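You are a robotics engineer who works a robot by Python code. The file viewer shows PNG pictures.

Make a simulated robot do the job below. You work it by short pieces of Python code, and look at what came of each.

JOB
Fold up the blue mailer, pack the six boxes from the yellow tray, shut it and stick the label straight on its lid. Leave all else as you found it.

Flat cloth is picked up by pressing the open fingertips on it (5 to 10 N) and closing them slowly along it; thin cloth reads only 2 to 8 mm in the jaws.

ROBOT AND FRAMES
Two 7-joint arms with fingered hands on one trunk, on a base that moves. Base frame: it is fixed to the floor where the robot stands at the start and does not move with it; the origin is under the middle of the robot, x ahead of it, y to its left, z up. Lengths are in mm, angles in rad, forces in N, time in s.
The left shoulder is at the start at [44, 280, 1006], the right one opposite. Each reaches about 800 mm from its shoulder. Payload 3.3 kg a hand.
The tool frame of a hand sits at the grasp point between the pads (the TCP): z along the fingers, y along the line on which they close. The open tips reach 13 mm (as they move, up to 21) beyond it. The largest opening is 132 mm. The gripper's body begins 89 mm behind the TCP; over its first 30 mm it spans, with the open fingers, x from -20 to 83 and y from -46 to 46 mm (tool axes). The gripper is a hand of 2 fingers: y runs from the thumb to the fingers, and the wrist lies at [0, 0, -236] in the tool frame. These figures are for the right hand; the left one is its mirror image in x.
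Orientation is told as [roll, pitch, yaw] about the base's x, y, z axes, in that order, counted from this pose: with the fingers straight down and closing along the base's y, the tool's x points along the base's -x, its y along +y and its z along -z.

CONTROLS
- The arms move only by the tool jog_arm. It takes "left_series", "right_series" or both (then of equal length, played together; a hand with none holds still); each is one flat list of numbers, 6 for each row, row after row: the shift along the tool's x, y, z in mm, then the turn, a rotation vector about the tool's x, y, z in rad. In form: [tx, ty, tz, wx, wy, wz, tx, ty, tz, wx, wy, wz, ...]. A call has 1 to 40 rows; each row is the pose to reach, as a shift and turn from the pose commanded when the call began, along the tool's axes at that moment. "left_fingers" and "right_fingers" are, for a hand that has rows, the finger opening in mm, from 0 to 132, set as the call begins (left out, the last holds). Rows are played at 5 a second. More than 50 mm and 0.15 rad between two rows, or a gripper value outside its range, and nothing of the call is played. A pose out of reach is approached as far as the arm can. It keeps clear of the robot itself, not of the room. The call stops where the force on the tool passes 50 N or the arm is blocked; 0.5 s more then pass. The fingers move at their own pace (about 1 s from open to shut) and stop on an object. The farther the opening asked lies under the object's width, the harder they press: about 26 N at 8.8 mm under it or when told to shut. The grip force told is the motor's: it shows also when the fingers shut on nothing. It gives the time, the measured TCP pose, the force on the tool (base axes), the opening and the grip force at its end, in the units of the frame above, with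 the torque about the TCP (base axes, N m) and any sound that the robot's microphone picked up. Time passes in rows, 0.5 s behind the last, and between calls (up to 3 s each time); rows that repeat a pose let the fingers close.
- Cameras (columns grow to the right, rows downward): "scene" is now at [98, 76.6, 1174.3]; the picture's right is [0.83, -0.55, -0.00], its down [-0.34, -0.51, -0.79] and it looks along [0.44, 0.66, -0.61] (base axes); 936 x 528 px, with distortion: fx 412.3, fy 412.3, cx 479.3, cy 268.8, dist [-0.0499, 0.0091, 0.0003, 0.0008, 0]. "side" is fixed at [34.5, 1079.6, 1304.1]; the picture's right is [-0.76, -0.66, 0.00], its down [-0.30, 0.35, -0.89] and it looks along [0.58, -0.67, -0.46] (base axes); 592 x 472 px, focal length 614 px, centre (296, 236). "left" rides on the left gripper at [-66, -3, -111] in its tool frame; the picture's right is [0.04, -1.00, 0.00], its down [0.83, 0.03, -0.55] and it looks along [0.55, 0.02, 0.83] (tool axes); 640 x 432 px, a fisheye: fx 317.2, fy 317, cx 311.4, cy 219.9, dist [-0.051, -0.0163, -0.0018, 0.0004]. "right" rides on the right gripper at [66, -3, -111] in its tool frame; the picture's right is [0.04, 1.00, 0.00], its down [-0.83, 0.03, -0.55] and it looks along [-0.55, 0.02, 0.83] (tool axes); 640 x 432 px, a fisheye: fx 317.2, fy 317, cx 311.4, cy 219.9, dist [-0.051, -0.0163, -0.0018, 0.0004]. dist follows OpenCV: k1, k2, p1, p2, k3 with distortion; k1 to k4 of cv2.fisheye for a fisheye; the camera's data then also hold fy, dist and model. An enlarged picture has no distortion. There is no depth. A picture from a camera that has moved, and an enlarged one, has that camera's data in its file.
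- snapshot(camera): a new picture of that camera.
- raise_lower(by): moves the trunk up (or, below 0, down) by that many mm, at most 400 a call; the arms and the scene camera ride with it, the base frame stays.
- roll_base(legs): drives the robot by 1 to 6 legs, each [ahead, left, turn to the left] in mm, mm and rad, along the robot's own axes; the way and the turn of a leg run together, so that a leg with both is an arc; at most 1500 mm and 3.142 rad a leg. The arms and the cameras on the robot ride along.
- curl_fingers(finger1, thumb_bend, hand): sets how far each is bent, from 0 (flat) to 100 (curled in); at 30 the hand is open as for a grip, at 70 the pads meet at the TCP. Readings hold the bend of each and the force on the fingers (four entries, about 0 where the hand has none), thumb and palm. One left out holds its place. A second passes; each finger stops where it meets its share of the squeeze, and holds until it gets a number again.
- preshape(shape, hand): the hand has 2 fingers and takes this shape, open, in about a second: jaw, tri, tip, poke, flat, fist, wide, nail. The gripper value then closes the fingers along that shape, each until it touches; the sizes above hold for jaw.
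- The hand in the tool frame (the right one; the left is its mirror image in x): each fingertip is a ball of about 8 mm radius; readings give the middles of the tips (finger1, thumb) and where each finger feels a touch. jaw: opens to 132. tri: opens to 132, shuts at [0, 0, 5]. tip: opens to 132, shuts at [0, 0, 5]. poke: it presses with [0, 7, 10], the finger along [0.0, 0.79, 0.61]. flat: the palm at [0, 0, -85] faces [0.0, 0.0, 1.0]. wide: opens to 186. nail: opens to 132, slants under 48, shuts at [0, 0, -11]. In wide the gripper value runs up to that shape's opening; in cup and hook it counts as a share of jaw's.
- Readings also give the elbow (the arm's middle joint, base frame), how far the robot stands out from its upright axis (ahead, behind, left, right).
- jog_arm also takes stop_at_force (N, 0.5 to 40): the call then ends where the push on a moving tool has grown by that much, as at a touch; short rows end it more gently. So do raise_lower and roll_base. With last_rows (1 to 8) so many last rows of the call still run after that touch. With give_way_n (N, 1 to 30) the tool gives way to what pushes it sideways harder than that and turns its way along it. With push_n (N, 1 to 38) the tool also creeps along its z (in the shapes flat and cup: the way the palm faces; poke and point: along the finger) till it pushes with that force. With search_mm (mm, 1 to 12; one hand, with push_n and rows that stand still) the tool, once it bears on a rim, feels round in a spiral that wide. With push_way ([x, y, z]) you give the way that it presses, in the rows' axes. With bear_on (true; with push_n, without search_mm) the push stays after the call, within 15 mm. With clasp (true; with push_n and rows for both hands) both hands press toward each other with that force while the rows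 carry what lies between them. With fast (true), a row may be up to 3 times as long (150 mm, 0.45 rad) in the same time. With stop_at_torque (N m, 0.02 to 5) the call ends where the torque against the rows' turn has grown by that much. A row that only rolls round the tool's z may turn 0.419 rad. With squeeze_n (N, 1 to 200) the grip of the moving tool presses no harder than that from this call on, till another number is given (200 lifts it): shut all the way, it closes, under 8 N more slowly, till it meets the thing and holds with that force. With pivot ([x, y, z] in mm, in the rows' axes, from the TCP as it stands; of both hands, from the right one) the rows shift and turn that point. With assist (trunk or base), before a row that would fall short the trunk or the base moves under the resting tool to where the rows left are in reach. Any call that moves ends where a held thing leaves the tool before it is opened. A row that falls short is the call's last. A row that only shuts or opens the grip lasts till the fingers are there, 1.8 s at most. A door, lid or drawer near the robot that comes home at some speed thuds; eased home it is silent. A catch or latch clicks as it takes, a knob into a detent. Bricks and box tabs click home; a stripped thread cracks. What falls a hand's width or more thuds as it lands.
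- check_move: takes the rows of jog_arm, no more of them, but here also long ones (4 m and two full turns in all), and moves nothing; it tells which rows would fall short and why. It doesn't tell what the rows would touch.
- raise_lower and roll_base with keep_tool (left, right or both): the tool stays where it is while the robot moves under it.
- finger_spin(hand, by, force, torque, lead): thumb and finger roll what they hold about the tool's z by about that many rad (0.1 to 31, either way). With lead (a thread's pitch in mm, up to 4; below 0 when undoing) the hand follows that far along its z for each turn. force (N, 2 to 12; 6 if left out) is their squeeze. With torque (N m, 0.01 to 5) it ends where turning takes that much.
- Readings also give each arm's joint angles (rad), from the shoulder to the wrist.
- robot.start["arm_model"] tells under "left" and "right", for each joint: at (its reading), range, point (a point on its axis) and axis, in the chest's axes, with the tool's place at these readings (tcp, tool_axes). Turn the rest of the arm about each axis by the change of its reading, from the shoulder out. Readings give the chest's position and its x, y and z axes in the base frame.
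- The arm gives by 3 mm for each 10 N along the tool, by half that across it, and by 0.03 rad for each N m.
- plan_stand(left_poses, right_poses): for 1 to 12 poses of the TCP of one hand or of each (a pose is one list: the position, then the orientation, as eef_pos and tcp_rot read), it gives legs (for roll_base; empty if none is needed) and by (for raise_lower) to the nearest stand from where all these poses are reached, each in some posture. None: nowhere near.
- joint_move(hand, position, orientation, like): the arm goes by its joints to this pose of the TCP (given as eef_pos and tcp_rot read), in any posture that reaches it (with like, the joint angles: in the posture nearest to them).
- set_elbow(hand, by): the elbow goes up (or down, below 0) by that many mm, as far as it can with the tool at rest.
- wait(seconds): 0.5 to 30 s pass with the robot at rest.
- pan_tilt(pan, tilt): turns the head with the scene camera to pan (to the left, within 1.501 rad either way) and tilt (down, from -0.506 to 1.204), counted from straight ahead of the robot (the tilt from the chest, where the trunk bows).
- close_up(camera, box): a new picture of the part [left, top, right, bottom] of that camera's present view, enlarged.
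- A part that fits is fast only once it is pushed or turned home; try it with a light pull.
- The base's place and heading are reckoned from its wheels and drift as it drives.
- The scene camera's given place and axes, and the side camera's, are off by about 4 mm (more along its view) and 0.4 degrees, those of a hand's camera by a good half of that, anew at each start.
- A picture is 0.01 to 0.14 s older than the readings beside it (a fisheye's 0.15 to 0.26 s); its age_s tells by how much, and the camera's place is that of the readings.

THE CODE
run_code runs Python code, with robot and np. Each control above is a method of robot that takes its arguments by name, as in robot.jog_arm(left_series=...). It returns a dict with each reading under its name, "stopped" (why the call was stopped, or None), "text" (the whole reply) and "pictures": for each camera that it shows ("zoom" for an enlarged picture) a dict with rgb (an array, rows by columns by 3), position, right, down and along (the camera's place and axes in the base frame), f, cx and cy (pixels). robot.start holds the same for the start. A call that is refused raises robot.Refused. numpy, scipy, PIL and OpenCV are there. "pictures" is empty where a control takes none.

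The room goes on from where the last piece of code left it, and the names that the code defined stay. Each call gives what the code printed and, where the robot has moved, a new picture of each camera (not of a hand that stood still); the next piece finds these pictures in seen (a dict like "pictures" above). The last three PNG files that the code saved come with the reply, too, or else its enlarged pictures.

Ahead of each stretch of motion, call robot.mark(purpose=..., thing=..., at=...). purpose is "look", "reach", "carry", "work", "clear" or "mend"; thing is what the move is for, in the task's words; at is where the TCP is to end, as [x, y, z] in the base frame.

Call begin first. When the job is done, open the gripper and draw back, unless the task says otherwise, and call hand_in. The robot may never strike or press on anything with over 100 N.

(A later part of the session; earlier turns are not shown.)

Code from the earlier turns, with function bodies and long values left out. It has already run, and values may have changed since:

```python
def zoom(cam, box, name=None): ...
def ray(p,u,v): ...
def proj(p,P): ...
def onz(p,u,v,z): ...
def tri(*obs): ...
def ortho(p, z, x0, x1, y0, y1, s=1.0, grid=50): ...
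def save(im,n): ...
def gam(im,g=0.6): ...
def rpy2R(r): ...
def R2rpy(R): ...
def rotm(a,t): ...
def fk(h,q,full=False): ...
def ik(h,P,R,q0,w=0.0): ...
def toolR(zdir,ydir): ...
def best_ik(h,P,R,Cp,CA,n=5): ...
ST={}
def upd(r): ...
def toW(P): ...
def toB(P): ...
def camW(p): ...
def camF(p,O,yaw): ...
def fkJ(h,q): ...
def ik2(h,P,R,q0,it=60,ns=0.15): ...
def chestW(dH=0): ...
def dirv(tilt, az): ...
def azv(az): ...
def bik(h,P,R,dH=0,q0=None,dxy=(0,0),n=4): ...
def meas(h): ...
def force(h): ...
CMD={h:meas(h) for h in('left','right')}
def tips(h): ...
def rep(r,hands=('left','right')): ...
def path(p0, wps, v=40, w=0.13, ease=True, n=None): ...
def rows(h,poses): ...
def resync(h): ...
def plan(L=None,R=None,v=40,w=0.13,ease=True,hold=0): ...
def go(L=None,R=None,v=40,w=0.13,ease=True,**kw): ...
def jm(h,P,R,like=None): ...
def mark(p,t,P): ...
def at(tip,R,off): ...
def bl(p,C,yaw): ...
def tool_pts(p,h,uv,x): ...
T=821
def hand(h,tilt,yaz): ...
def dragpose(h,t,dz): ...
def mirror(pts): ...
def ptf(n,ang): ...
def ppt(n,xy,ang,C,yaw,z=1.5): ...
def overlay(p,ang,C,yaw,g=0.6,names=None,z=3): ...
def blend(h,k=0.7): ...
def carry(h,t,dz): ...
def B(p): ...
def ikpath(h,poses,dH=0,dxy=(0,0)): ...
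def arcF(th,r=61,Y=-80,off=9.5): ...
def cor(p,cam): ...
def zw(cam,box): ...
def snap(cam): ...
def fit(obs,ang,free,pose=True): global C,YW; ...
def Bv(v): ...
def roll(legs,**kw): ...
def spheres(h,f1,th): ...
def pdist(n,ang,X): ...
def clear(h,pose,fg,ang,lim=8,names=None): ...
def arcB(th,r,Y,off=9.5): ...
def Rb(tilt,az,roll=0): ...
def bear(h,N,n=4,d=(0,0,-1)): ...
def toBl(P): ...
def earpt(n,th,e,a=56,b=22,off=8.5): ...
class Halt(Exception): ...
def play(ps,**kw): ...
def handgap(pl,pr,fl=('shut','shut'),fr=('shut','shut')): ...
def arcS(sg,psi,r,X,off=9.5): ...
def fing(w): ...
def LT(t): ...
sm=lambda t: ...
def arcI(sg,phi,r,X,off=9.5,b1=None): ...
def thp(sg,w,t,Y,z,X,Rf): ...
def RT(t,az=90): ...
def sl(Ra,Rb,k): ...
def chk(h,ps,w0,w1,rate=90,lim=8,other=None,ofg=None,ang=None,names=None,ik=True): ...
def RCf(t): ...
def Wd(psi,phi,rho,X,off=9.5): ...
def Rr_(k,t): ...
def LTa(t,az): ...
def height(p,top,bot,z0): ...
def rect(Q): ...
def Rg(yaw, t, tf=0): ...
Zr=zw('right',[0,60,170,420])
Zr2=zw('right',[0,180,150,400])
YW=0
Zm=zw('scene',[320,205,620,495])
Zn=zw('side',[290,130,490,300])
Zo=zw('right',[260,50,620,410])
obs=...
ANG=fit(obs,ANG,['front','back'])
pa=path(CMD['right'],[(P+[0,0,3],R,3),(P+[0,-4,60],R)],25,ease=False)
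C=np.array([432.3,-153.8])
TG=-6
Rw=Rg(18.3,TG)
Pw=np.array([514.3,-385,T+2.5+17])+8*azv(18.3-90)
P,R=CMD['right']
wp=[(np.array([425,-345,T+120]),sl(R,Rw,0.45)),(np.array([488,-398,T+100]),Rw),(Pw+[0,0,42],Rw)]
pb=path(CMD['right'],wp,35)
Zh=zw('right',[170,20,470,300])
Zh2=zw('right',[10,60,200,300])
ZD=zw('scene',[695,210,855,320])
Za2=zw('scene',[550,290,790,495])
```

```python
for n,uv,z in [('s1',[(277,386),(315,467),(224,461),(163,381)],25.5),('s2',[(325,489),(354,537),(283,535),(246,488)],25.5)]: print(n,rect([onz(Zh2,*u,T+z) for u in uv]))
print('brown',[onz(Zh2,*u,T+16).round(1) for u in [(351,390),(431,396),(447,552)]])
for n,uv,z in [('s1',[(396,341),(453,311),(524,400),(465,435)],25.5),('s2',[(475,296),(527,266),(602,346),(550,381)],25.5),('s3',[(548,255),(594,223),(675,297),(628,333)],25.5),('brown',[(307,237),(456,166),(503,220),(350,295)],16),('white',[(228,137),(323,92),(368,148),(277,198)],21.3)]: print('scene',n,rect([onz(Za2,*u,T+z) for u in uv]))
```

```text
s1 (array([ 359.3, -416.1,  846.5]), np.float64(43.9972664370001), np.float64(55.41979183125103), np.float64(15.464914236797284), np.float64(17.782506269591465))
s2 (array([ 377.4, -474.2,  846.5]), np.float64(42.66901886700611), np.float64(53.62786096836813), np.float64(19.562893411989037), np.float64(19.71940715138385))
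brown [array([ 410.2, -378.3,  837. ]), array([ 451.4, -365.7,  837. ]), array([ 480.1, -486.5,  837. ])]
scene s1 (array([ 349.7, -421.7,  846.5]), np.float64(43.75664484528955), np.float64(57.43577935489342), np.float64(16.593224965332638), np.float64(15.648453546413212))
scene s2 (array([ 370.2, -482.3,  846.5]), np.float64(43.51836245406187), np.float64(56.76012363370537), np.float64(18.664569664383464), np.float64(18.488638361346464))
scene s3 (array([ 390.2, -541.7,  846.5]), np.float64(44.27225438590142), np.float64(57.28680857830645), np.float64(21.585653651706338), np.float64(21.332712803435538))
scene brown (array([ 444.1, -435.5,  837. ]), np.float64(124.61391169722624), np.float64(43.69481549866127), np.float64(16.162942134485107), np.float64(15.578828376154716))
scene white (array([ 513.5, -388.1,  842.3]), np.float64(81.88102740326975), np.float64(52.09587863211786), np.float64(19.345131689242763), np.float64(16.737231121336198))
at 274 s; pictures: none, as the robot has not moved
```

```python
print('s1 BL',tri((Zh2,277,386),(Zr,133,274)),'brown FL',tri((Zh2,351,390),(Zr2,341,58)))
ZG=T+2.5+16.5
ITEM={'white':dict(c=np.array([515.3,-386.3]),yaw=18.6,d=(53,83,19),off=7,to=(29,-40,0),w=61),
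      'red':dict(c=np.array([546.7,-478.6]),yaw=21.8,d=(50.5,39.5,18),off=0,to=(-37,-40,0),w=59)}
def gpose(it):
    return np.r_[it['c'],it.get('zg',ZG)]+it['off']*azv(it['yaw']-90)-0.7*azv(it['yaw']),Rg(it['yaw'],TG)
def ppose(it):
    X,Y,z=it['to'];return B([X+it['off'],Y,it.get('zg',ZG)-T+0.8+z]),Rg(90+YW,TG)
def corners(it,pose):
    Pg,Rg_=gpose(it);a,b_,h=it['d'];ex=azv(it['yaw']);ey=azv(it['yaw']+90)
    Q=np.array([np.r_[it['c'],T+2.5]+ex*a/2*i+ey*b_/2*j+[0,0,h*k] for i in(-1,0,1) for j in(-1,-.5,0,.5,1) for k in(0,1)])
    return pose[0]+(Q-Pg)@Rg_@pose[1].T
def itemgap(it,pose,names=('front','back','lid','inR','outR','inL','dustR')):
    Q=corners(it,pose);o={n:round(float(pdist(n,ANG,Q)[0].min())) for n in names};return {k:v for k,v in o.items() if v<14}
def carry(it,via=None):
    Pg,Rg_=gpose(it);Pp,Rp_=ppose(it);zt=T+122
    m=B([-5,-150,0])[:2] if via is None else via
    return [(Pg+[0,0,14],Rg_,14),(np.r_[0.75*Pg[:2]+0.25*m,T+85],sl(Rg_,Rp_,0.12)),(np.r_[m,zt],sl(Rg_,Rp_,0.62)),(np.r_[0.5*Pp[:2]+0.5*B([0,it['to'][1],0])[:2],T+108],Rp_),(Pp+[0,0,32],Rp_,30),(Pp,Rp_,12)]
for n in ITEM:
    it=ITEM[n];pc=path(gpose(it),carry(it),44);print(n,len(pc))
    chk('right',pc,it['d'][0],it['d'][0],lim=10,names=['front','back','lid','inR','inL','dustR','tuck'])
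    print([(i,itemgap(it,p)) for i,p in enumerate(pc) if itemgap(it,p)])
```

```text
s1 BL (array([ 374.4, -390. ,  839.7]), [0.7, 0.7]) brown FL (array([ 410.4, -377. ,  836.8]), [1.2, 1.2])
white 18
0 [  80. -241.   22.] w53 {'f1_2/table': 9}  e0 m0.35
1 [  80. -241.   35.] w53 {}  e0 m0.35
2 [  64. -224.   76.] w53 {'body/dustR': (8, 'i')}  e0 m0.33
3 [  49. -209.   94.] w53 {'f1_0/dustR': (-8, 'o'), 'f1_1/dustR': (-7, 'o')}  e0 m0.34
4 [  32. -197.  105.] w53 {'f1_0/dustR': (8, 'i'), 'f1_1/dustR': (9, 'i')}  e0 m0.34
5 [  16. -185.  113.] w53 {}  e0 m0.35
6 [   3. -172.  119.] w53 {}  e0 m0.36
7 [  -4. -157.  122.] w53 {}  e0 m0.37
8 [  -4. -136.  122.] w53 {}  e0 m0.38
9 [   1. -100.  120.] w53 {}  e0 m0.40
10 [  8. -64. 116.] w53 {}  e0 m0.40
11 [ 16. -42. 110.] w53 {}  e0 m0.40
12 [ 25. -40.  93.] w53 {}  e0 m0.39
13 [ 35. -40.  60.] w53 {}  e0 m0.38
14 [ 36. -40.  42.] w53 {}  e0 m0.38
15 [ 36. -40.  28.] w53 {'th_0/inR': (7, 'o'), 'th_1/inR': (9, 'o')}  e0 m0.38
16 [ 36. -40.  21.] w53 {'th_0/inR': (7, 'o'), 'th_1/inR': (9, 'o'), 'f1_2/table': 8}  e0 m0.38
17 [ 36. -40.  20.] w53 {'th_0/inR': (7, 'o'), 'th_1/inR': (9, 'o'), 'f1_2/table': 7}  e0 m0.38
[ 1.4 -0.  -2.   1.3 -1.1 -0.1  1.3]
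[(13, {'back': 10}), (14, {'back': 7}), (15, {'back': 6}), (16, {'back': 5}), (17, {'back': 5})]
red 18
0 [ 108. -327.   22.] w50 {'f1_2/table': 9}  e0 m0.38
1 [ 107. -327.   35.] w50 {}  e0 m0.36
2 [  93. -304.   68.] w50 {}  e0 m0.34
3 [  74. -274.   89.] w50 {}  e0 m0.33
4 [  54. -248.  101.] w50 {}  e0 m0.34
5 [  33. -221.  111.] w50 {}  e0 m0.34
6 [  14. -194.  118.] w50 {}  e0 m0.36
7 [  -0. -166.  121.] w50 {}  e0 m0.37
8 [  -7. -136.  122.] w50 {}  e0 m0.38
9 [-11. -98. 120.] w50 {}  e0 m0.40
10 [-13. -62. 116.] w50 {}  e0 m0.40
11 [-17. -41. 110.] w50 {}  e0 m0.40
12 [-26. -40.  93.] w50 {}  e0 m0.40
13 [-36. -40.  60.] w50 {}  e0 m0.38
14 [-37. -40.  41.] w50 {}  e0 m0.37
15 [-37. -40.  28.] w50 {'th_0/inR': (8, 'o'), 'th_1/inR': (9, 'o')}  e0 m0.37
16 [-37. -40.  21.] w50 {'th_0/inR': (8, 'o'), 'th_1/inR': (9, 'o'), 'f1_2/table': 8}  e0 m0.37
17 [-37. -40.  20.] w50 {'th_0/inR': (8, 'o'), 'th_1/inR': (9, 'o'), 'f1_2/table': 7}  e0 m0.37
[ 1.5  0.  -2.1  1.7 -1.1 -0.2  1.6]
[]
at 274 s; pictures: none, as the robot has not moved
```

```python
def carry(it,m=None):
    Pg,Rg_=gpose(it);Pp,Rp_=ppose(it);zt=T+122
    m=B([-12,-160,0])[:2] if m is None else m
    p2=np.r_[min(Pg[0],B([30,0,0])[0]+max(0,-385-Pg[1])*0.6),0.9*Pg[1]+0.1*m[1],T+82]
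    return [(Pg+[0,0,14],Rg_,14),(p2,sl(Rg_,Rp_,0.15)),(np.r_[m,zt],sl(Rg_,Rp_,0.65)),(np.r_[0.5*Pp[:2]+0.5*B([0,it['to'][1],0])[:2],T+108],Rp_),(Pp+[0,0,32],Rp_,30),(Pp,Rp_,12)]
ITEM['white']['to']=(28,-40,0)
it=ITEM['white'];pc=path(gpose(it),carry(it),44)
bad=[(i,clear('right',p,(fing(53),fing(53)),ANG,10,['lid','dustR','back','front']),itemgap(it,p)) for i,p in enumerate(pc[:12])];bad=[b for b in bad if set(b[1])-{'f1_2/table','th_2/table'} or b[2]];print(bad)
assert not bad
def grip(it,name):
    P,R=CMD['right']
    r=play({'right':[(P,R)]},rf=max(0,it['d'][0]-14),squeeze_n=10,hold=2,quiet=True)
    print('grip',name,ST['right_gripper_width'],ST['right_grip_force'],ST['right_finger forces'],force('right'),(meas('right')[0]-P).round(1))
    return abs(ST['right_gripper_width']-it['d'][0])<5 and min(ST['right_finger forces'][0],ST['right_finger forces'][4])>3
Pg,Rg_=gpose(it)
mark('reach','white ARM CONTROLLER box',Pg)
go(R=[(Pg+[0,0,18],Rg_,14),(Pg,Rg_,9)],rf=61,quiet=True)
print(ST['right_gripper_width'],ST['right_finger forces'],force('right'),meas('right')[0]-Pg)
ok=grip(it,'white')
if ok:
    mark('carry','white ARM CONTROLLER box',ppose(it)[0])
    r=go(R=carry(it),v=44)
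    Zh=zw('right',[170,20,470,300]);save(overlay(Zh,ANG,C,YW,names=['base','front','back','inR','inL']),'a.png')
```

```text
[]
60.5 [0.0, 0.0, 0.0, 0.0, 0.1, 0.0] [-0.3  1.  -0.8] [-0.9  0.8  0.2]
grip white 48.9 10.4 [9.1, 0.0, 0.1, 0.1, 9.2, 0.0] [ 0.3  0.2 -0.2] [-0.3  0.1 -0. ]
t 281.9 stopped: None
  l P [399.9  84.8 982.8] dcmd [ 0.4  1.1 -1.5] 0.000 F [0.7 1.1 0.1] M [0.02, -0.0, -0.02] w 0.0 g 26.1 ff [0.0, 0.1, 0.1, 0.1, 0.0, 0.1] tips [[399.6, 75.0, 981.5], [400.5, 85.3, 980.0]] q [1.64, 0.87, -1.7, 2.12, -1.11, 0.11, 1.26]
  r P [ 467.9 -194.3  841.1] dcmd [-0.2 -1.2  0.3] 0.004 F [ 0.9  0.1 -0.4] M [0.04, 0.0, -0.01] w 49.2 g 9.9 ff [9.2, 0.0, 0.0, 0.0, 9.1, 0.0] tips [[467.9, -161.3, 835.2], [468.3, -226.3, 837.8]] q [1.51, -0.02, -2.09, 1.37, -1.02, -0.08, 1.39]
  > right_touch: [[0.5, 27.8, 5.2], [-0.4, -26.0, 4.4]]
  > right joints allow a turn about the tool's z of: [1.92, -4.712]
at 282 s; pictures: scene, right, side, a.png
```

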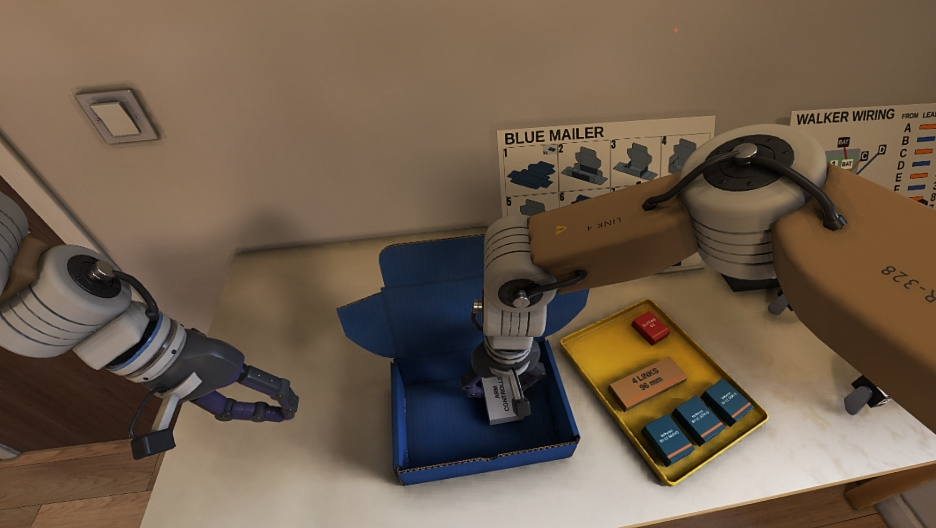

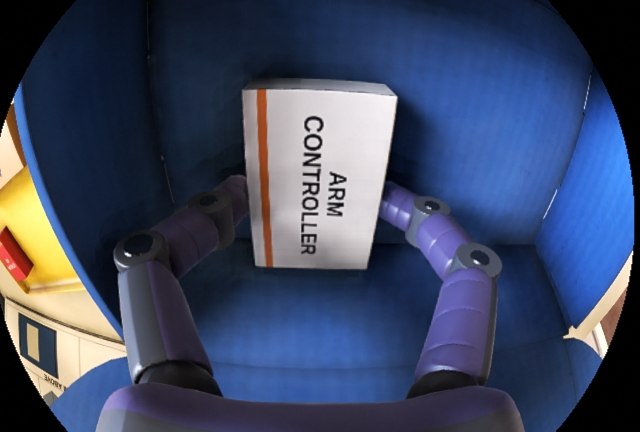

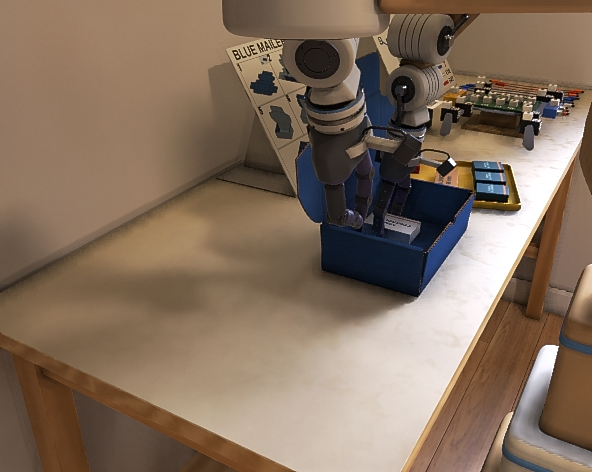

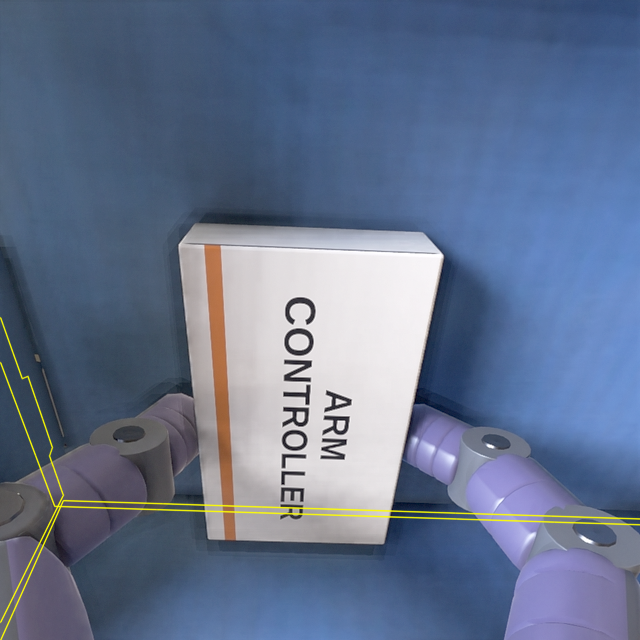

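```python
Rc=snap('right')
print([toBl(onz(Zh,*u,T+2.8)).round(1) for u in [(38,355),(64,443)]],[toBl(onz(Rc,*u,T+2.8)).round(1) for u in [(545,218),(555,192),(584,110),(590,75)]])
print('white',[toBl(onz(Zh,*u,T+22)).round(1) for u in [(179,244),(443,254),(385,544),(208,540)]])
def fetch(it,w,hover=None):
    P,R=CMD['right'];Pg,Rg_=gpose(it);m=B([-12,-165,0])[:2]
    wp=[(P+[0,0,1.5],R,1.5),(P+[0,0,30],R,25),(np.r_[0.6*P[:2]+0.4*B([0,toBl(P)[1],0])[:2],T+102],R),(np.r_[m,T+116],sl(R,Rg_,0.45)),(np.r_[0.8*Pg[:2]+0.2*m,T+88],sl(R,Rg_,0.95))]
    wp+=[(Pg+[0,0,hover],Rg_)] if hover else [(Pg+[0,0,32],Rg_,25),(Pg,Rg_,11)]
    ps=path(CMD['right'],wp,44)
    bad=[(i,clear('right',p,(fing(w),fing(w)),ANG,5,['lid','dustR','back','front','inR','inL'])) for i,p in enumerate(ps)];bad=[b for b in bad if set(b[1])-{'f1_2/table','th_2/table'}]
    return ps,bad
it=ITEM['red'];ps,bad=fetch(it,59);print(len(ps),bad);assert not bad
mark('reach','red SCREWS box',ps[-1][0])
play({'right':ps},rf=59,quiet=True)
print(ST['right_gripper_width'],ST['right_finger forces'],force('right'),meas('right')[0]-gpose(it)[0])
if grip(it,'red'):
    mark('carry','red SCREWS box',ppose(it)[0])
    r=go(R=carry(it),v=44)
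```

```text
[array([  20.5, -109.6,    2.8]), array([  50. , -110.2,    2.8])] [array([ 47.5, 108.6,   2.8]), array([ 27.3, 106.2,   2.8]), array([-29.7, 107.3,   2.8]), array([-52.8, 106.8,   2.8])]
white [array([-14.8, -64.9,  22. ]), array([-15.2, -13.5,  22. ]), array([ 69.8, -11.4,  22. ]), array([ 70.4, -65.3,  22. ])]
20 []
58.8 [0.0, 0.0, 0.0, 0.0, 0.0, 0.1] [0.3 0.  0.8] [ 1.8 -2.7  1.8]
grip red 47.4 9.5 [9.2, 0.1, 0.0, 0.0, 9.1, 0.0] [ 0.2 -0.2 -0.3] [ 0.3  1.3 -1. ]
t 292.7 stopped: None
  l P [401.8  83.9 983.6] dcmd [ 2.5  1.  -0.2] 0.000 F [ 0.3  0.4 -1.3] M [-0.03, 0.02, 0.01] w 0.0 g 26.1 ff [0.0, 0.0, 0.0, 0.0, 0.1, 0.1] tips [[401.4, 74.1, 982.3], [402.4, 84.4, 980.8]] q [1.65, 0.87, -1.7, 2.12, -1.12, 0.12, 1.27]
  r P [ 396.5 -193.5  839.9] dcmd [ 0.4  1.  -0.9] 0.005 F [ 0.  -0.5 -0.4] M [0.02, 0.05, 0.02] w 47.2 g 10.3 ff [9.2, 0.0, 0.0, 0.0, 8.9, 0.0] tips [[395.6, -161.8, 835.3], [397.9, -224.9, 836.4]] q [1.53, 0.0, -2.1, 1.7, -1.05, -0.22, 1.66]
  > right_touch: [[0.7, 27.2, 4.9], [-0.4, -25.2, 4.4]]
  > right joints allow a turn about the tool's z of: [1.396, -4.887]
at 293 s; pictures: scene, right, side
```

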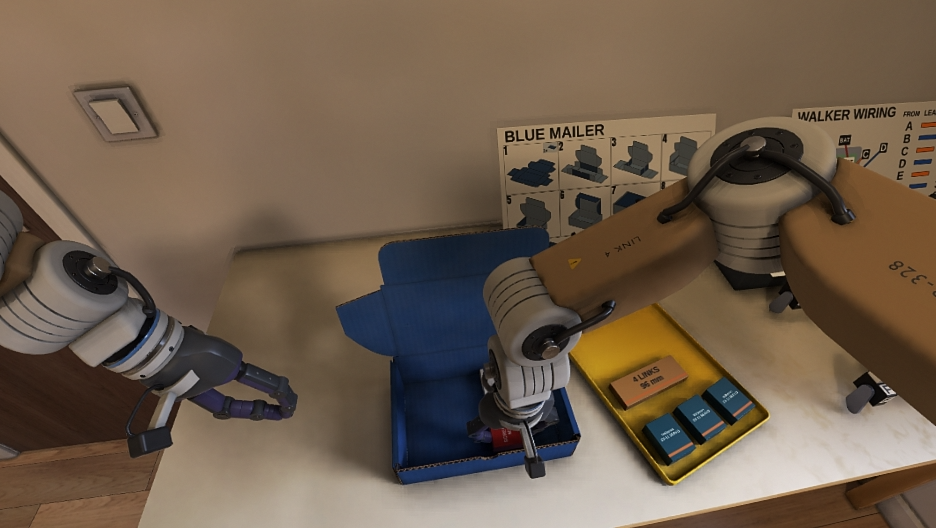

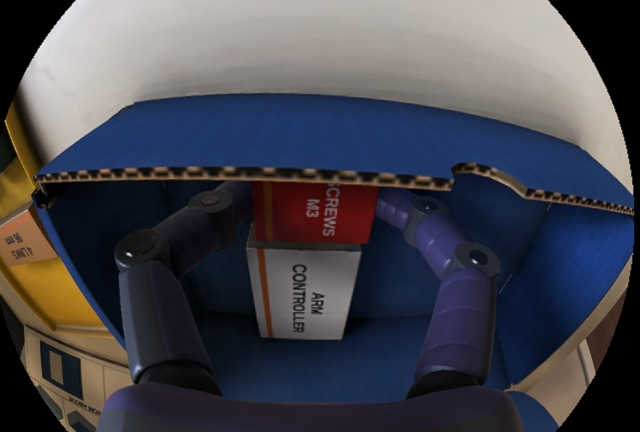

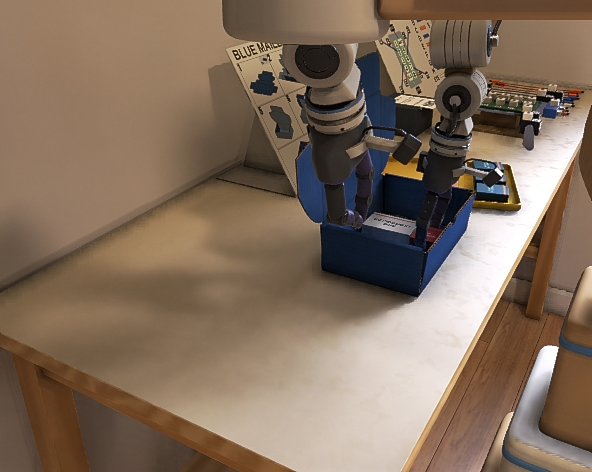

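```python
C=C+[-2,-1]
ZS=T+2.5+19
ITEM.update({'s1':dict(c=np.array([351.,-419]),yaw=16,d=(57.5,43.5,23),off=0,to=(49.5,37.5,0),zg=ZS),
 's2':dict(c=np.array([371.5,-479]),yaw=18.6,d=(57.5,43.5,23),off=0,to=(3.5,37.5,0),zg=ZS),
 's3':dict(c=np.array([391.5,-538.5]),yaw=21.4,d=(57.5,43.5,23),off=0,to=(-42.5,37.5,0),zg=ZS),
 'brown':dict(c=np.array([446.,-431.5]),yaw=15.9,d=(43.5,124.5,13.5),off=0,to=(4,37.5,23),zg=T+2.5+15.5)})
it=ITEM['s1'];ps,bad=fetch(it,63.5,hover=36);print(len(ps),bad);assert not bad
mark('reach','first SERVO box',gpose(it)[0])
r=play({'right':ps},rf=63.5,hold=1)
Zh=zw('right',[170,40,470,320]);save(gam(Zh['rgb'],0.7),'a.png')
```

```text
16 []
t 297.7 stopped: None
  l P [399.4  82.5 984.6] dcmd [-2.4 -1.4  1. ] 0.000 F [ 0.4 -1.   0.2] M [0.0, 0.01, -0.01] w 0.0 g 26.3 ff [0.1, 0.0, 0.0, 0.1, 0.0, 0.1] tips [[399.1, 72.7, 983.3], [400.0, 83.0, 981.8]] q [1.64, 0.87, -1.7, 2.11, -1.11, 0.11, 1.26]
  r P [ 350.7 -419.7  875.8] dcmd [ 0.4 -0.5 -2.7] 0.007 F [-0.8 -0.4  0.3] M [-0.02, -0.01, 0.0] w 63.8 g 0.0 ff [0.1, 0.0, 0.1, 0.1, 0.0, 0.1] tips [[388.9, -409.2, 870.7], [312.5, -431.2, 871.2]] q [1.63, 0.71, -2.16, 2.18, -1.18, -0.32, 2.7]
  > right joints allow a turn about the tool's z of: [0.349, -5.76]
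at 298 s; pictures: scene, right, side, a.png
```

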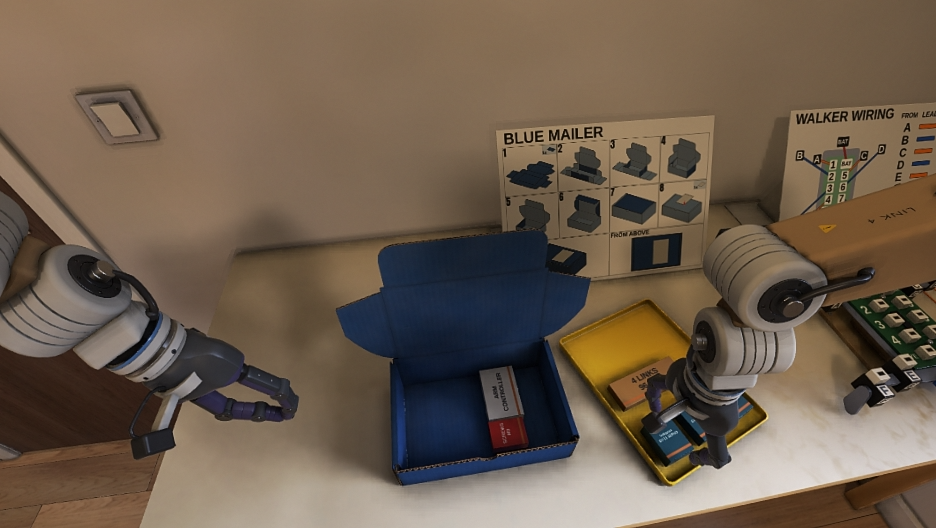

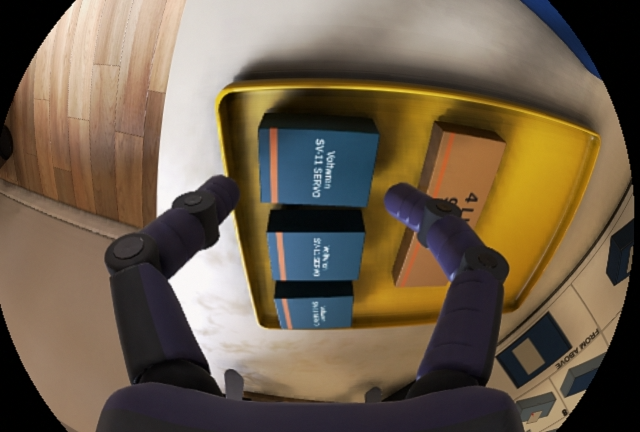

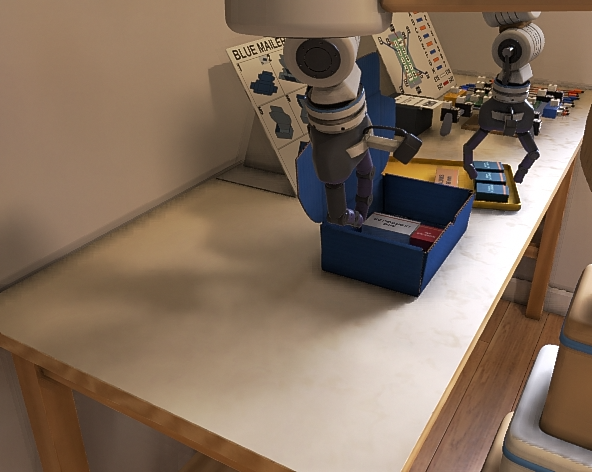

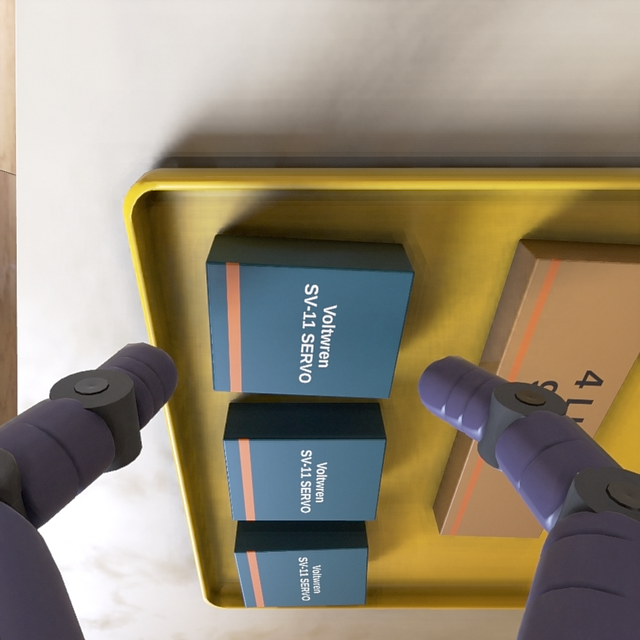

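```python
for n,a,b_ in [('s1 FL',(206,262),(163,381)),('s1 BL',(414,271),(277,386)),('s1 BR',(390,398),(315,467)),('s1 FR',(214,390),(224,461)),('s2 FL',(223,438),(246,488)),('s2 BR',(376,520),(354,537)),('brown FL',(537,258),(351,390))]: print(n,tri((Zh,*a),(Zh2,*b_)))
for n,uv in [('s1',[(414,271),(390,398),(214,390),(206,262)]),('s2',[(386,439),(376,520),(232,519),(223,438)]),('s3',[(368,548),(365,605),(244,606),(234,551)])]:
    for z in (23,25): print(n,z,rect([onz(Zh,*u,T+z) for u in uv]))
print('brown',onz(Zh,537,258,T+16),onz(Zh,439,535,T+16))
print('rim in',onz(Zh,133,215,T+16),onz(Zh,208,595,T+16))
```

```text
s1 FL (array([ 321.5, -406.7,  842.1]), [0.1, 0.1])
s1 BL (array([ 376.5, -389.4,  842.1]), [1.3, 1.3])
s1 BR (array([ 388.9, -432.2,  843.3]), [0.2, 0.2])
s1 FR (array([ 333.4, -449.9,  841.1]), [0.2, 0.2])
s2 FL (array([ 341. , -468.1,  842.3]), [0.2, 0.2])
s2 BR (array([ 409. , -488.6,  844.6]), [0.6, 0.6])
brown FL (array([ 410.1, -378.1,  836.8]), [0.2, 0.2])
s1 23 (array([ 354.9, -418.9,  844. ]), np.float64(43.39614685347874), np.float64(57.14962783283258), np.float64(16.150900724289286), np.float64(15.8701298763516))
s1 25 (array([ 354.5, -417.8,  846. ]), np.float64(42.75608569044809), np.float64(56.306712968041545), np.float64(16.150900724289286), np.float64(15.870129876351625))
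s2 23 (array([ 375. , -478.5,  844. ]), np.float64(43.70716006952936), np.float64(57.556808372294), np.float64(18.9331870443485), np.float64(18.36419528680818))
s2 25 (array([ 374.3, -476.5,  846. ]), np.float64(43.06251169092275), np.float64(56.70788789482648), np.float64(18.933187044348514), np.float64(18.36419528680819))
s3 23 (array([ 395.3, -538.9,  844. ]), np.float64(44.16692735930252), np.float64(57.8315456406968), np.float64(21.203972703498664), np.float64(20.510379971696878))
s3 25 (array([ 394.3, -536. ,  846. ]), np.float64(43.51549775223316), np.float64(56.978572991128964), np.float64(21.20397270349868), np.float64(20.510379971696928))
brown [ 409.8 -377.8  837. ] [ 444.1 -497.9  837. ]
rim in [ 299.8 -402.5  837. ] [ 358.9 -577.2  837. ]
at 298 s; pictures: none, as the robot has not moved
```

```python
ZS=T+22.3
for n,cc,y,X in [('s1',(355,-419.2),16,49.5),('s2',(375.2,-479),18.6,4),('s3',(395.5,-539.4),20.9,-41.5)]:
    ITEM[n].update(c=np.array(cc)+1.9*azv(y)[:2],yaw=y,d=(57.3,43.5,20),zg=ZS,to=(X,37.5,0))
ITEM['brown'].update(c=np.array([447.8,-431.9]),to=(4,37.5,20))
def carry2(it,dx=-4):
    w_=carry(it);Pp,Rp_=ppose(it)
    return w_[:3]+[(np.r_[w_[3][0][:2],T+110],Rp_),(Pp+Bv([dx,0,34]),Rp_,30),(Pp+Bv([dx,0,5]),Rp_,14),(Pp,Rp_,5)]
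def okpath(ps,w,it=None):
    bad=[]
    for i,p in enumerate(ps):
        cl=clear('right',p,(fing(w),fing(w)),ANG,3,['lid','tuck','dustR','dustL','back','front','inR','inL']);cl={k:v for k,v in cl.items() if 'table' not in k}
        g={k:v for k,v in itemgap(it,p).items() if v<(8 if i<len(ps)-7 else 2)} if it else {}
        hg=handgap(meas('left'),p,('shut','shut'),(fing(w),fing(w)))[0]
        if cl or g or hg<25: bad.append((i,cl,g,hg))
    return bad
it=ITEM['s1'];Pg,Rg_=gpose(it)
pc=path((Pg,Rg_),carry2(it),44);bad=okpath(pc,55,it);print(len(pc),bad);assert not bad
chk('right',pc[::3],55,55,lim=0)
mark('reach','first SERVO box',Pg)
go(R=[(Pg+[0,0,16],Rg_,14),(Pg,Rg_,8)],quiet=True)
print(ST['right_gripper_width'],ST['right_finger forces'],force('right'),meas('right')[0]-Pg)
if grip(it,'s1'):
    mark('carry','first SERVO box',ppose(it)[0])
    r=go(R=carry2(it),v=44)
    Zh=zw('right',[170,20,470,300]);save(overlay(Zh,ANG,C,YW,names=['base','front','back','inR','inL']),'a.png')
```

```text
23 []
0 [ -79. -263.   25.] w55 {}  e0 m0.31
1 [ -79. -252.   83.] w55 {}  e0 m0.28
2 [ -52. -217.  111.] w55 {}  e0 m0.32
3 [ -13. -162.  122.] w55 {}  e0 m0.37
4 [  7. -42. 119.] w55 {}  e0 m0.39
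5 [ 27.  38. 107.] w55 {}  e0 m0.14
6 [45. 38. 43.] w55 {}  e0 m0.10
7 [48. 38. 23.] w55 {}  e0 m0.08
[ 1.4 -0.3 -2.   0.9 -1.1 -0.   1.2]
63.7 [0.0, 0.0, 0.0, 0.0, 0.0, 0.0] [ 0.1 -0.5 -0.2] [-0.   0.8  0.4]
grip s1 52.6 10.5 [9.5, 0.0, 0.0, 0.1, 9.6, 0.0] [0.5 0.3 0.3] [-0.   0.1  0.1]
t 305.7 stopped: None
  l P [400.1  83.8 983.7] dcmd [ 0.6  1.3 -0.9] 0.000 F [-0.6  0.   0.6] M [-0.01, 0.04, 0.01] w 0.0 g 25.8 ff [0.1, 0.1, 0.0, 0.0, 0.0, 0.1] tips [[399.7, 74.0, 982.4], [400.6, 84.3, 980.9]] q [1.64, 0.87, -1.7, 2.12, -1.11, 0.11, 1.26]
  r P [ 479.2 -117.1  843.2] dcmd [ 0.2 -0.7 -0.9] 0.004 F [ 1.2  0.3 -1. ] M [0.0, 0.02, 0.0] w 52.6 g 9.4 ff [9.6, 0.1, 0.0, 0.0, 9.6, 0.0] tips [[478.6, -82.1, 837.8], [480.3, -152.4, 838.1]] q [1.47, -0.32, -2.12, 0.97, -1.05, 0.08, 1.35]
  > right_touch: [[-0.2, 29.7, 5.4], [0.1, -28.5, 5.1]]
  > right joints allow a turn about the tool's z of: [2.443, -0.524]
at 306 s; pictures: scene, right, side, a.png
```

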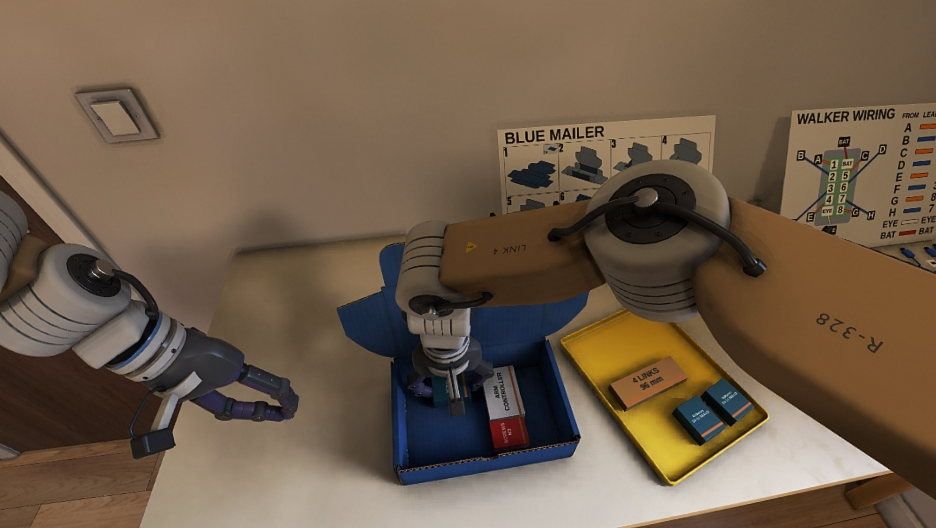

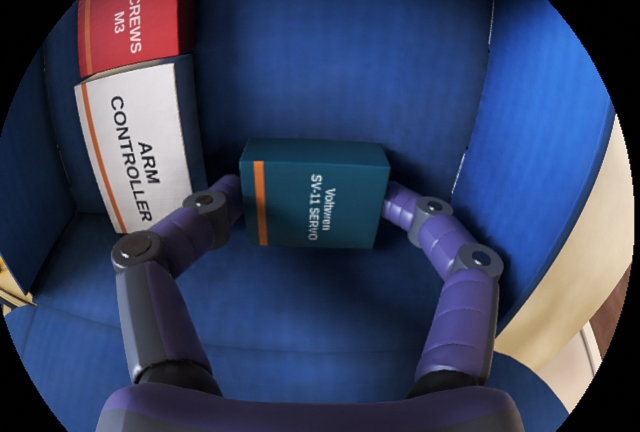

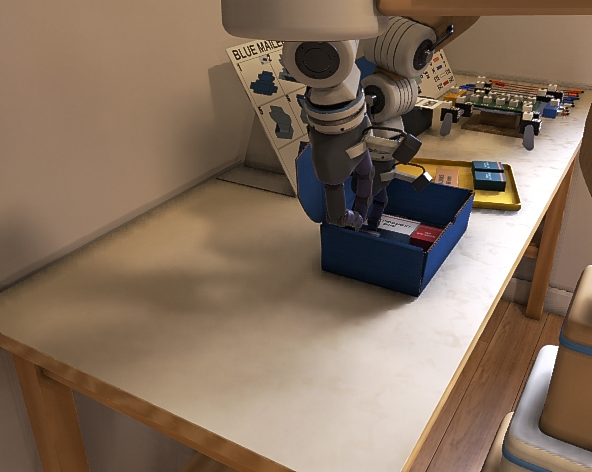

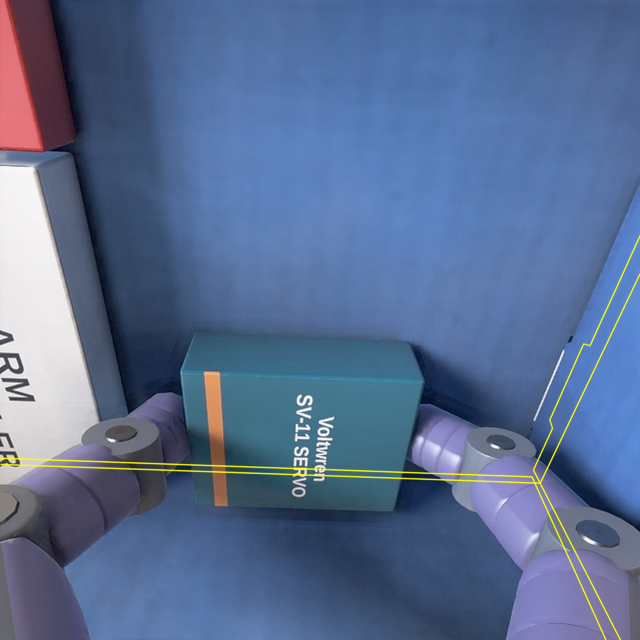

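```python
print('s1',[toBl(onz(Zh,*u,T+23.3)).round(1) for u in [(181,370),(424,379),(394,512),(194,505)]])
for n in('s1','s2','s3'): ITEM[n]['d']=(56.5,43.5,20)
def cycle(n,label,w,dx=-4):
    it=ITEM[n];ps,bad=fetch(it,w);bad=[b for b in bad if any(v[0]<2 for k,v in b[1].items() if 'table' not in k)];assert not bad,bad
    pc=path(gpose(it),carry2(it,dx),44);bad=okpath(pc,it['d'][0],it);assert not bad,bad
    mark('reach',label,ps[-1][0])
    play({'right':ps},rf=w,quiet=True)
    print(ST['right_gripper_width'],ST['right_finger forces'],force('right'),meas('right')[0]-gpose(it)[0])
    assert np.linalg.norm(force('right'))<3
    if grip(it,n):
        mark('carry',label,ppose(it)[0])
        return go(R=carry2(it,dx),v=44)
r=cycle('s2','second SERVO box',63.5)
Zh=zw('right',[170,20,470,300]);save(gam(Zh['rgb'],0.6),'a.png')
```

```text
s1 [array([28.5, 10.3, 23.3]), array([28.4, 67.5, 23.3]), array([72.8, 67.8, 23.3]), array([72.7,  9.3, 23.3])]
63.5 [0.1, 0.1, 0.0, 0.0, 0.2, 0.0] [0.6 0.4 0.7] [ 0.1  0.3 -1.1]
grip s2 52.7 9.4 [9.1, 0.1, 0.0, 0.0, 9.0, 0.1] [-0.1  0.4  0.7] [-0.   0.2 -0.5]
t 318.2 stopped: None
  l P [401.   84.1 983.3] dcmd [ 1.5  2.1 -0.8] 0.000 F [-0.  -0.1  0.4] M [0.03, -0.01, -0.03] w 0.0 g 25.7 ff [0.1, 0.0, 0.0, 0.1, 0.0, 0.0] tips [[400.7, 74.3, 982.0], [401.6, 84.6, 980.5]] q [1.65, 0.87, -1.7, 2.12, -1.12, 0.12, 1.27]
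  r P [ 433.3 -117.6  845. ] dcmd [-0.3 -0.4  0.9] 0.003 F [0.  0.1 0. ] M [-0.02, -0.04, -0.02] w 52.8 g 9.7 ff [9.1, 0.1, 0.0, 0.1, 9.1, 0.0] tips [[433.1, -82.9, 840.4], [434.5, -152.3, 841.0]] q [1.49, -0.25, -2.05, 1.26, -1.09, -0.06, 1.53]
  > right_touch: [[-0.1, 28.5, 5.0], [0.3, -29.3, 5.3]]
  > right joints allow a turn about the tool's z of: [1.745, -1.222]
at 318 s; pictures: scene, right, side, a.png
```

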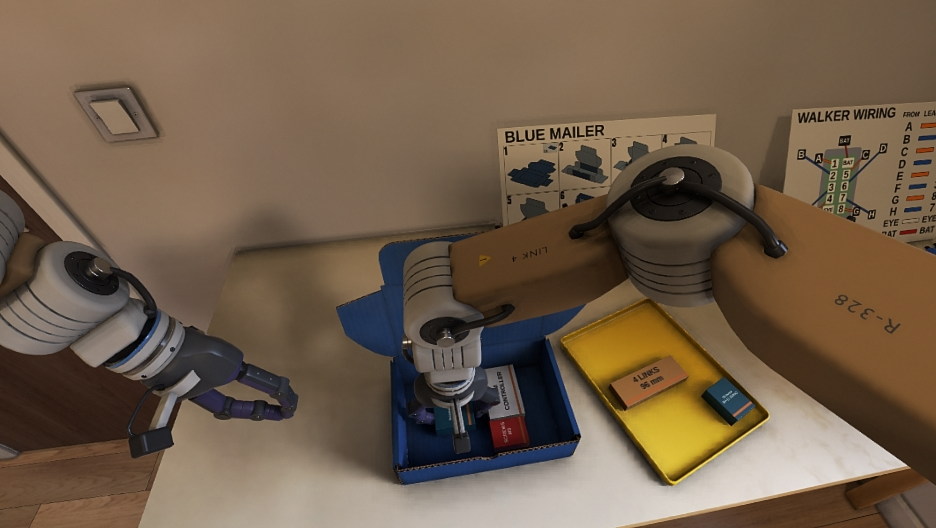

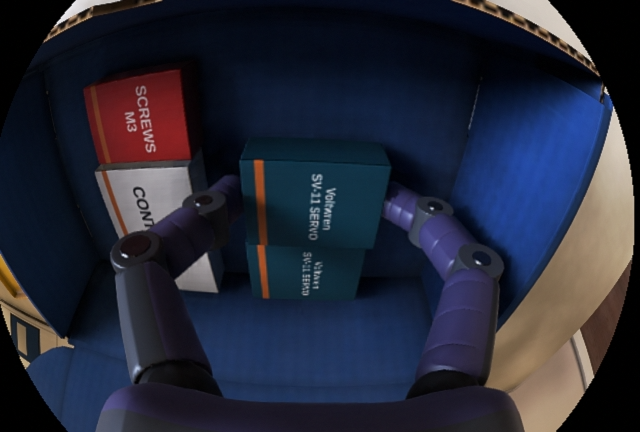

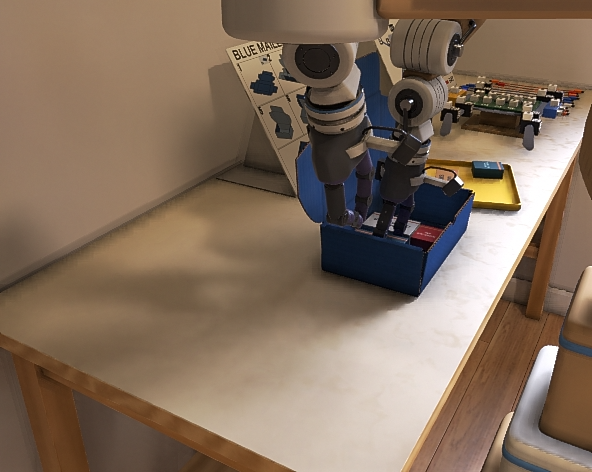

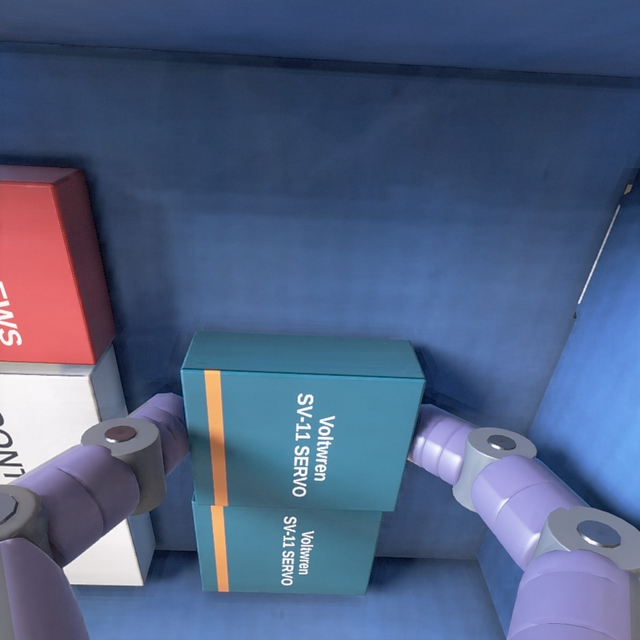

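```python
ITEM['s3']['to']=(-41,37.5,-0.7)
r=cycle('s3','third SERVO box',63.5,dx=-3.5)
```

```text
63.0 [0.0, 0.0, 0.1, 0.0, 0.1, 0.0] [-0.3 -0.   0. ] [-1.6 -0.5  0.5]
grip s3 52.4 10.3 [9.3, 0.0, 0.0, 0.1, 9.3, 0.0] [ 0.5 -0.6  0.3] [-0.5 -0.1  0.1]
t 331.0 stopped: None
  l P [400.4  84.3 983.3] dcmd [ 1.1  1.4 -0.9] 0.001 F [0.4 0.2 0.7] M [0.04, 0.0, -0.02] w 0.0 g 25.8 ff [0.0, 0.1, 0.0, 0.1, 0.0, 0.1] tips [[400.0, 74.5, 982.0], [401.0, 84.8, 980.5]] q [1.64, 0.87, -1.7, 2.11, -1.11, 0.11, 1.26]
  r P [ 389.9 -117.4  843.8] dcmd [1.3 0.7 0.4] 0.006 F [ 0.7 -0.3 -0.4] M [-0.03, -0.0, 0.03] w 52.5 g 9.9 ff [9.3, 0.0, 0.0, 0.1, 9.4, 0.1] tips [[390.2, -82.7, 839.4], [390.8, -152.7, 838.8]] q [1.48, -0.24, -2.05, 1.45, -1.12, -0.15, 1.69]
  > right_touch: [[0.7, 28.8, 4.8], [-0.2, -28.7, 4.8]]
  > right joints allow a turn about the tool's z of: [1.396, -1.222]
at 331 s; pictures: scene, right, side
```

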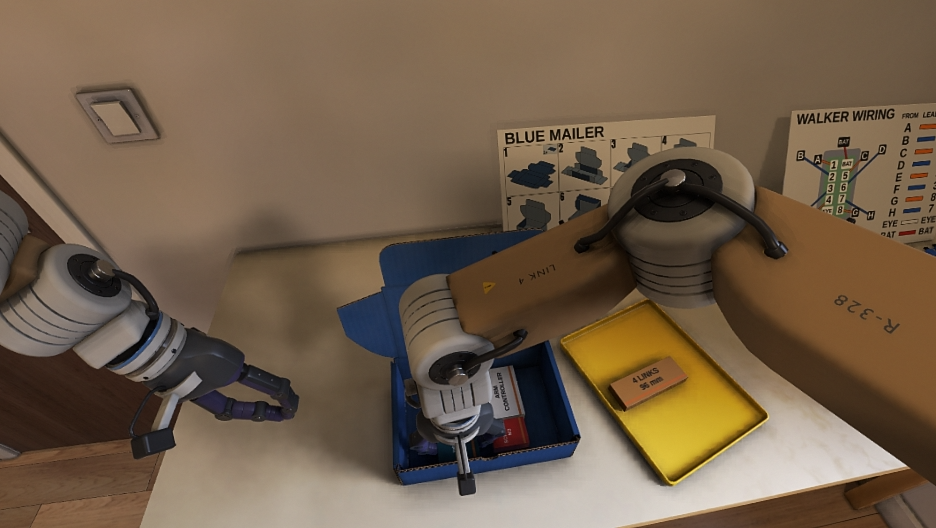

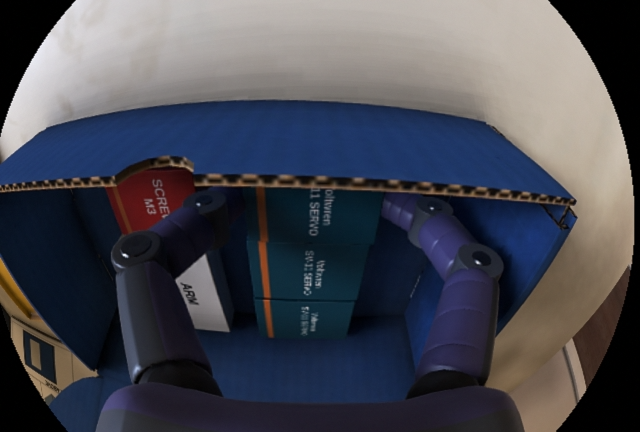

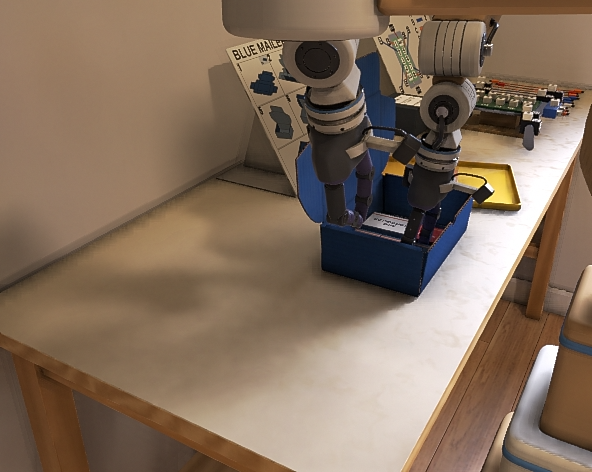

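```python
ITEM['brown'].update(c=np.array([447.8,-431.9])+0.7*azv(16)[:2],zg=T+17.3,to=(5,37.5,20.3),d=(43,124.5,13.5))
it=ITEM['brown']
pc=path(gpose(it),carry2(it,0),44);print([(i,itemgap(it,p)) for i,p in enumerate(pc) if itemgap(it,p)])
r=cycle('brown','brown 4 LINKS box',63.5,dx=0)
Zh=zw('right',[170,0,470,300]);save(gam(Zh['rgb'],0.6),'a.png')
```

```text
[(17, {'back': 12}), (18, {'back': 11}), (19, {'back': 11}), (20, {'back': 10}), (21, {'back': 10})]
63.0 [0.5, 0.1, 0.0, 0.0, 0.1, 0.0] [ 0.2 -0.7  0.3] [1.7 0.7 1.5]
grip brown 41.1 10.6 [8.4, 0.1, 0.1, 0.1, 8.4, 0.1] [-0.1  1.4  0.4] [ 0.3  0.3 -0. ]
t 344.1 stopped: None
  l P [401.6  84.2 982.6] dcmd [ 1.7  1.3 -1.6] 0.000 F [ 0.  -0.3  0.3] M [0.02, 0.02, -0.02] w 0.0 g 25.6 ff [0.0, 0.0, 0.1, 0.0, 0.0, 0.0] tips [[401.2, 74.4, 981.3], [402.2, 84.7, 979.8]] q [1.64, 0.87, -1.7, 2.11, -1.11, 0.11, 1.26]
  r P [ 435.7 -117.2  860.5] dcmd [1.1 0.  1.1] 0.006 F [-0.1 -0.6 -0.2] M [0.01, 0.01, 0.03] w 41.0 g 10.3 ff [8.5, 0.0, 0.1, 0.1, 8.5, 0.0] tips [[435.6, -88.3, 855.4], [436.8, -144.4, 855.7]] q [1.56, -0.26, -2.1, 1.31, -1.05, 0.01, 1.58]
  > right_touch: [[0.0, 23.0, 5.2], [0.2, -21.0, 4.1]]
  > right joints allow a turn about the tool's z of: [1.745, -0.873]
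at 344 s; pictures: scene, right, side, a.png
```

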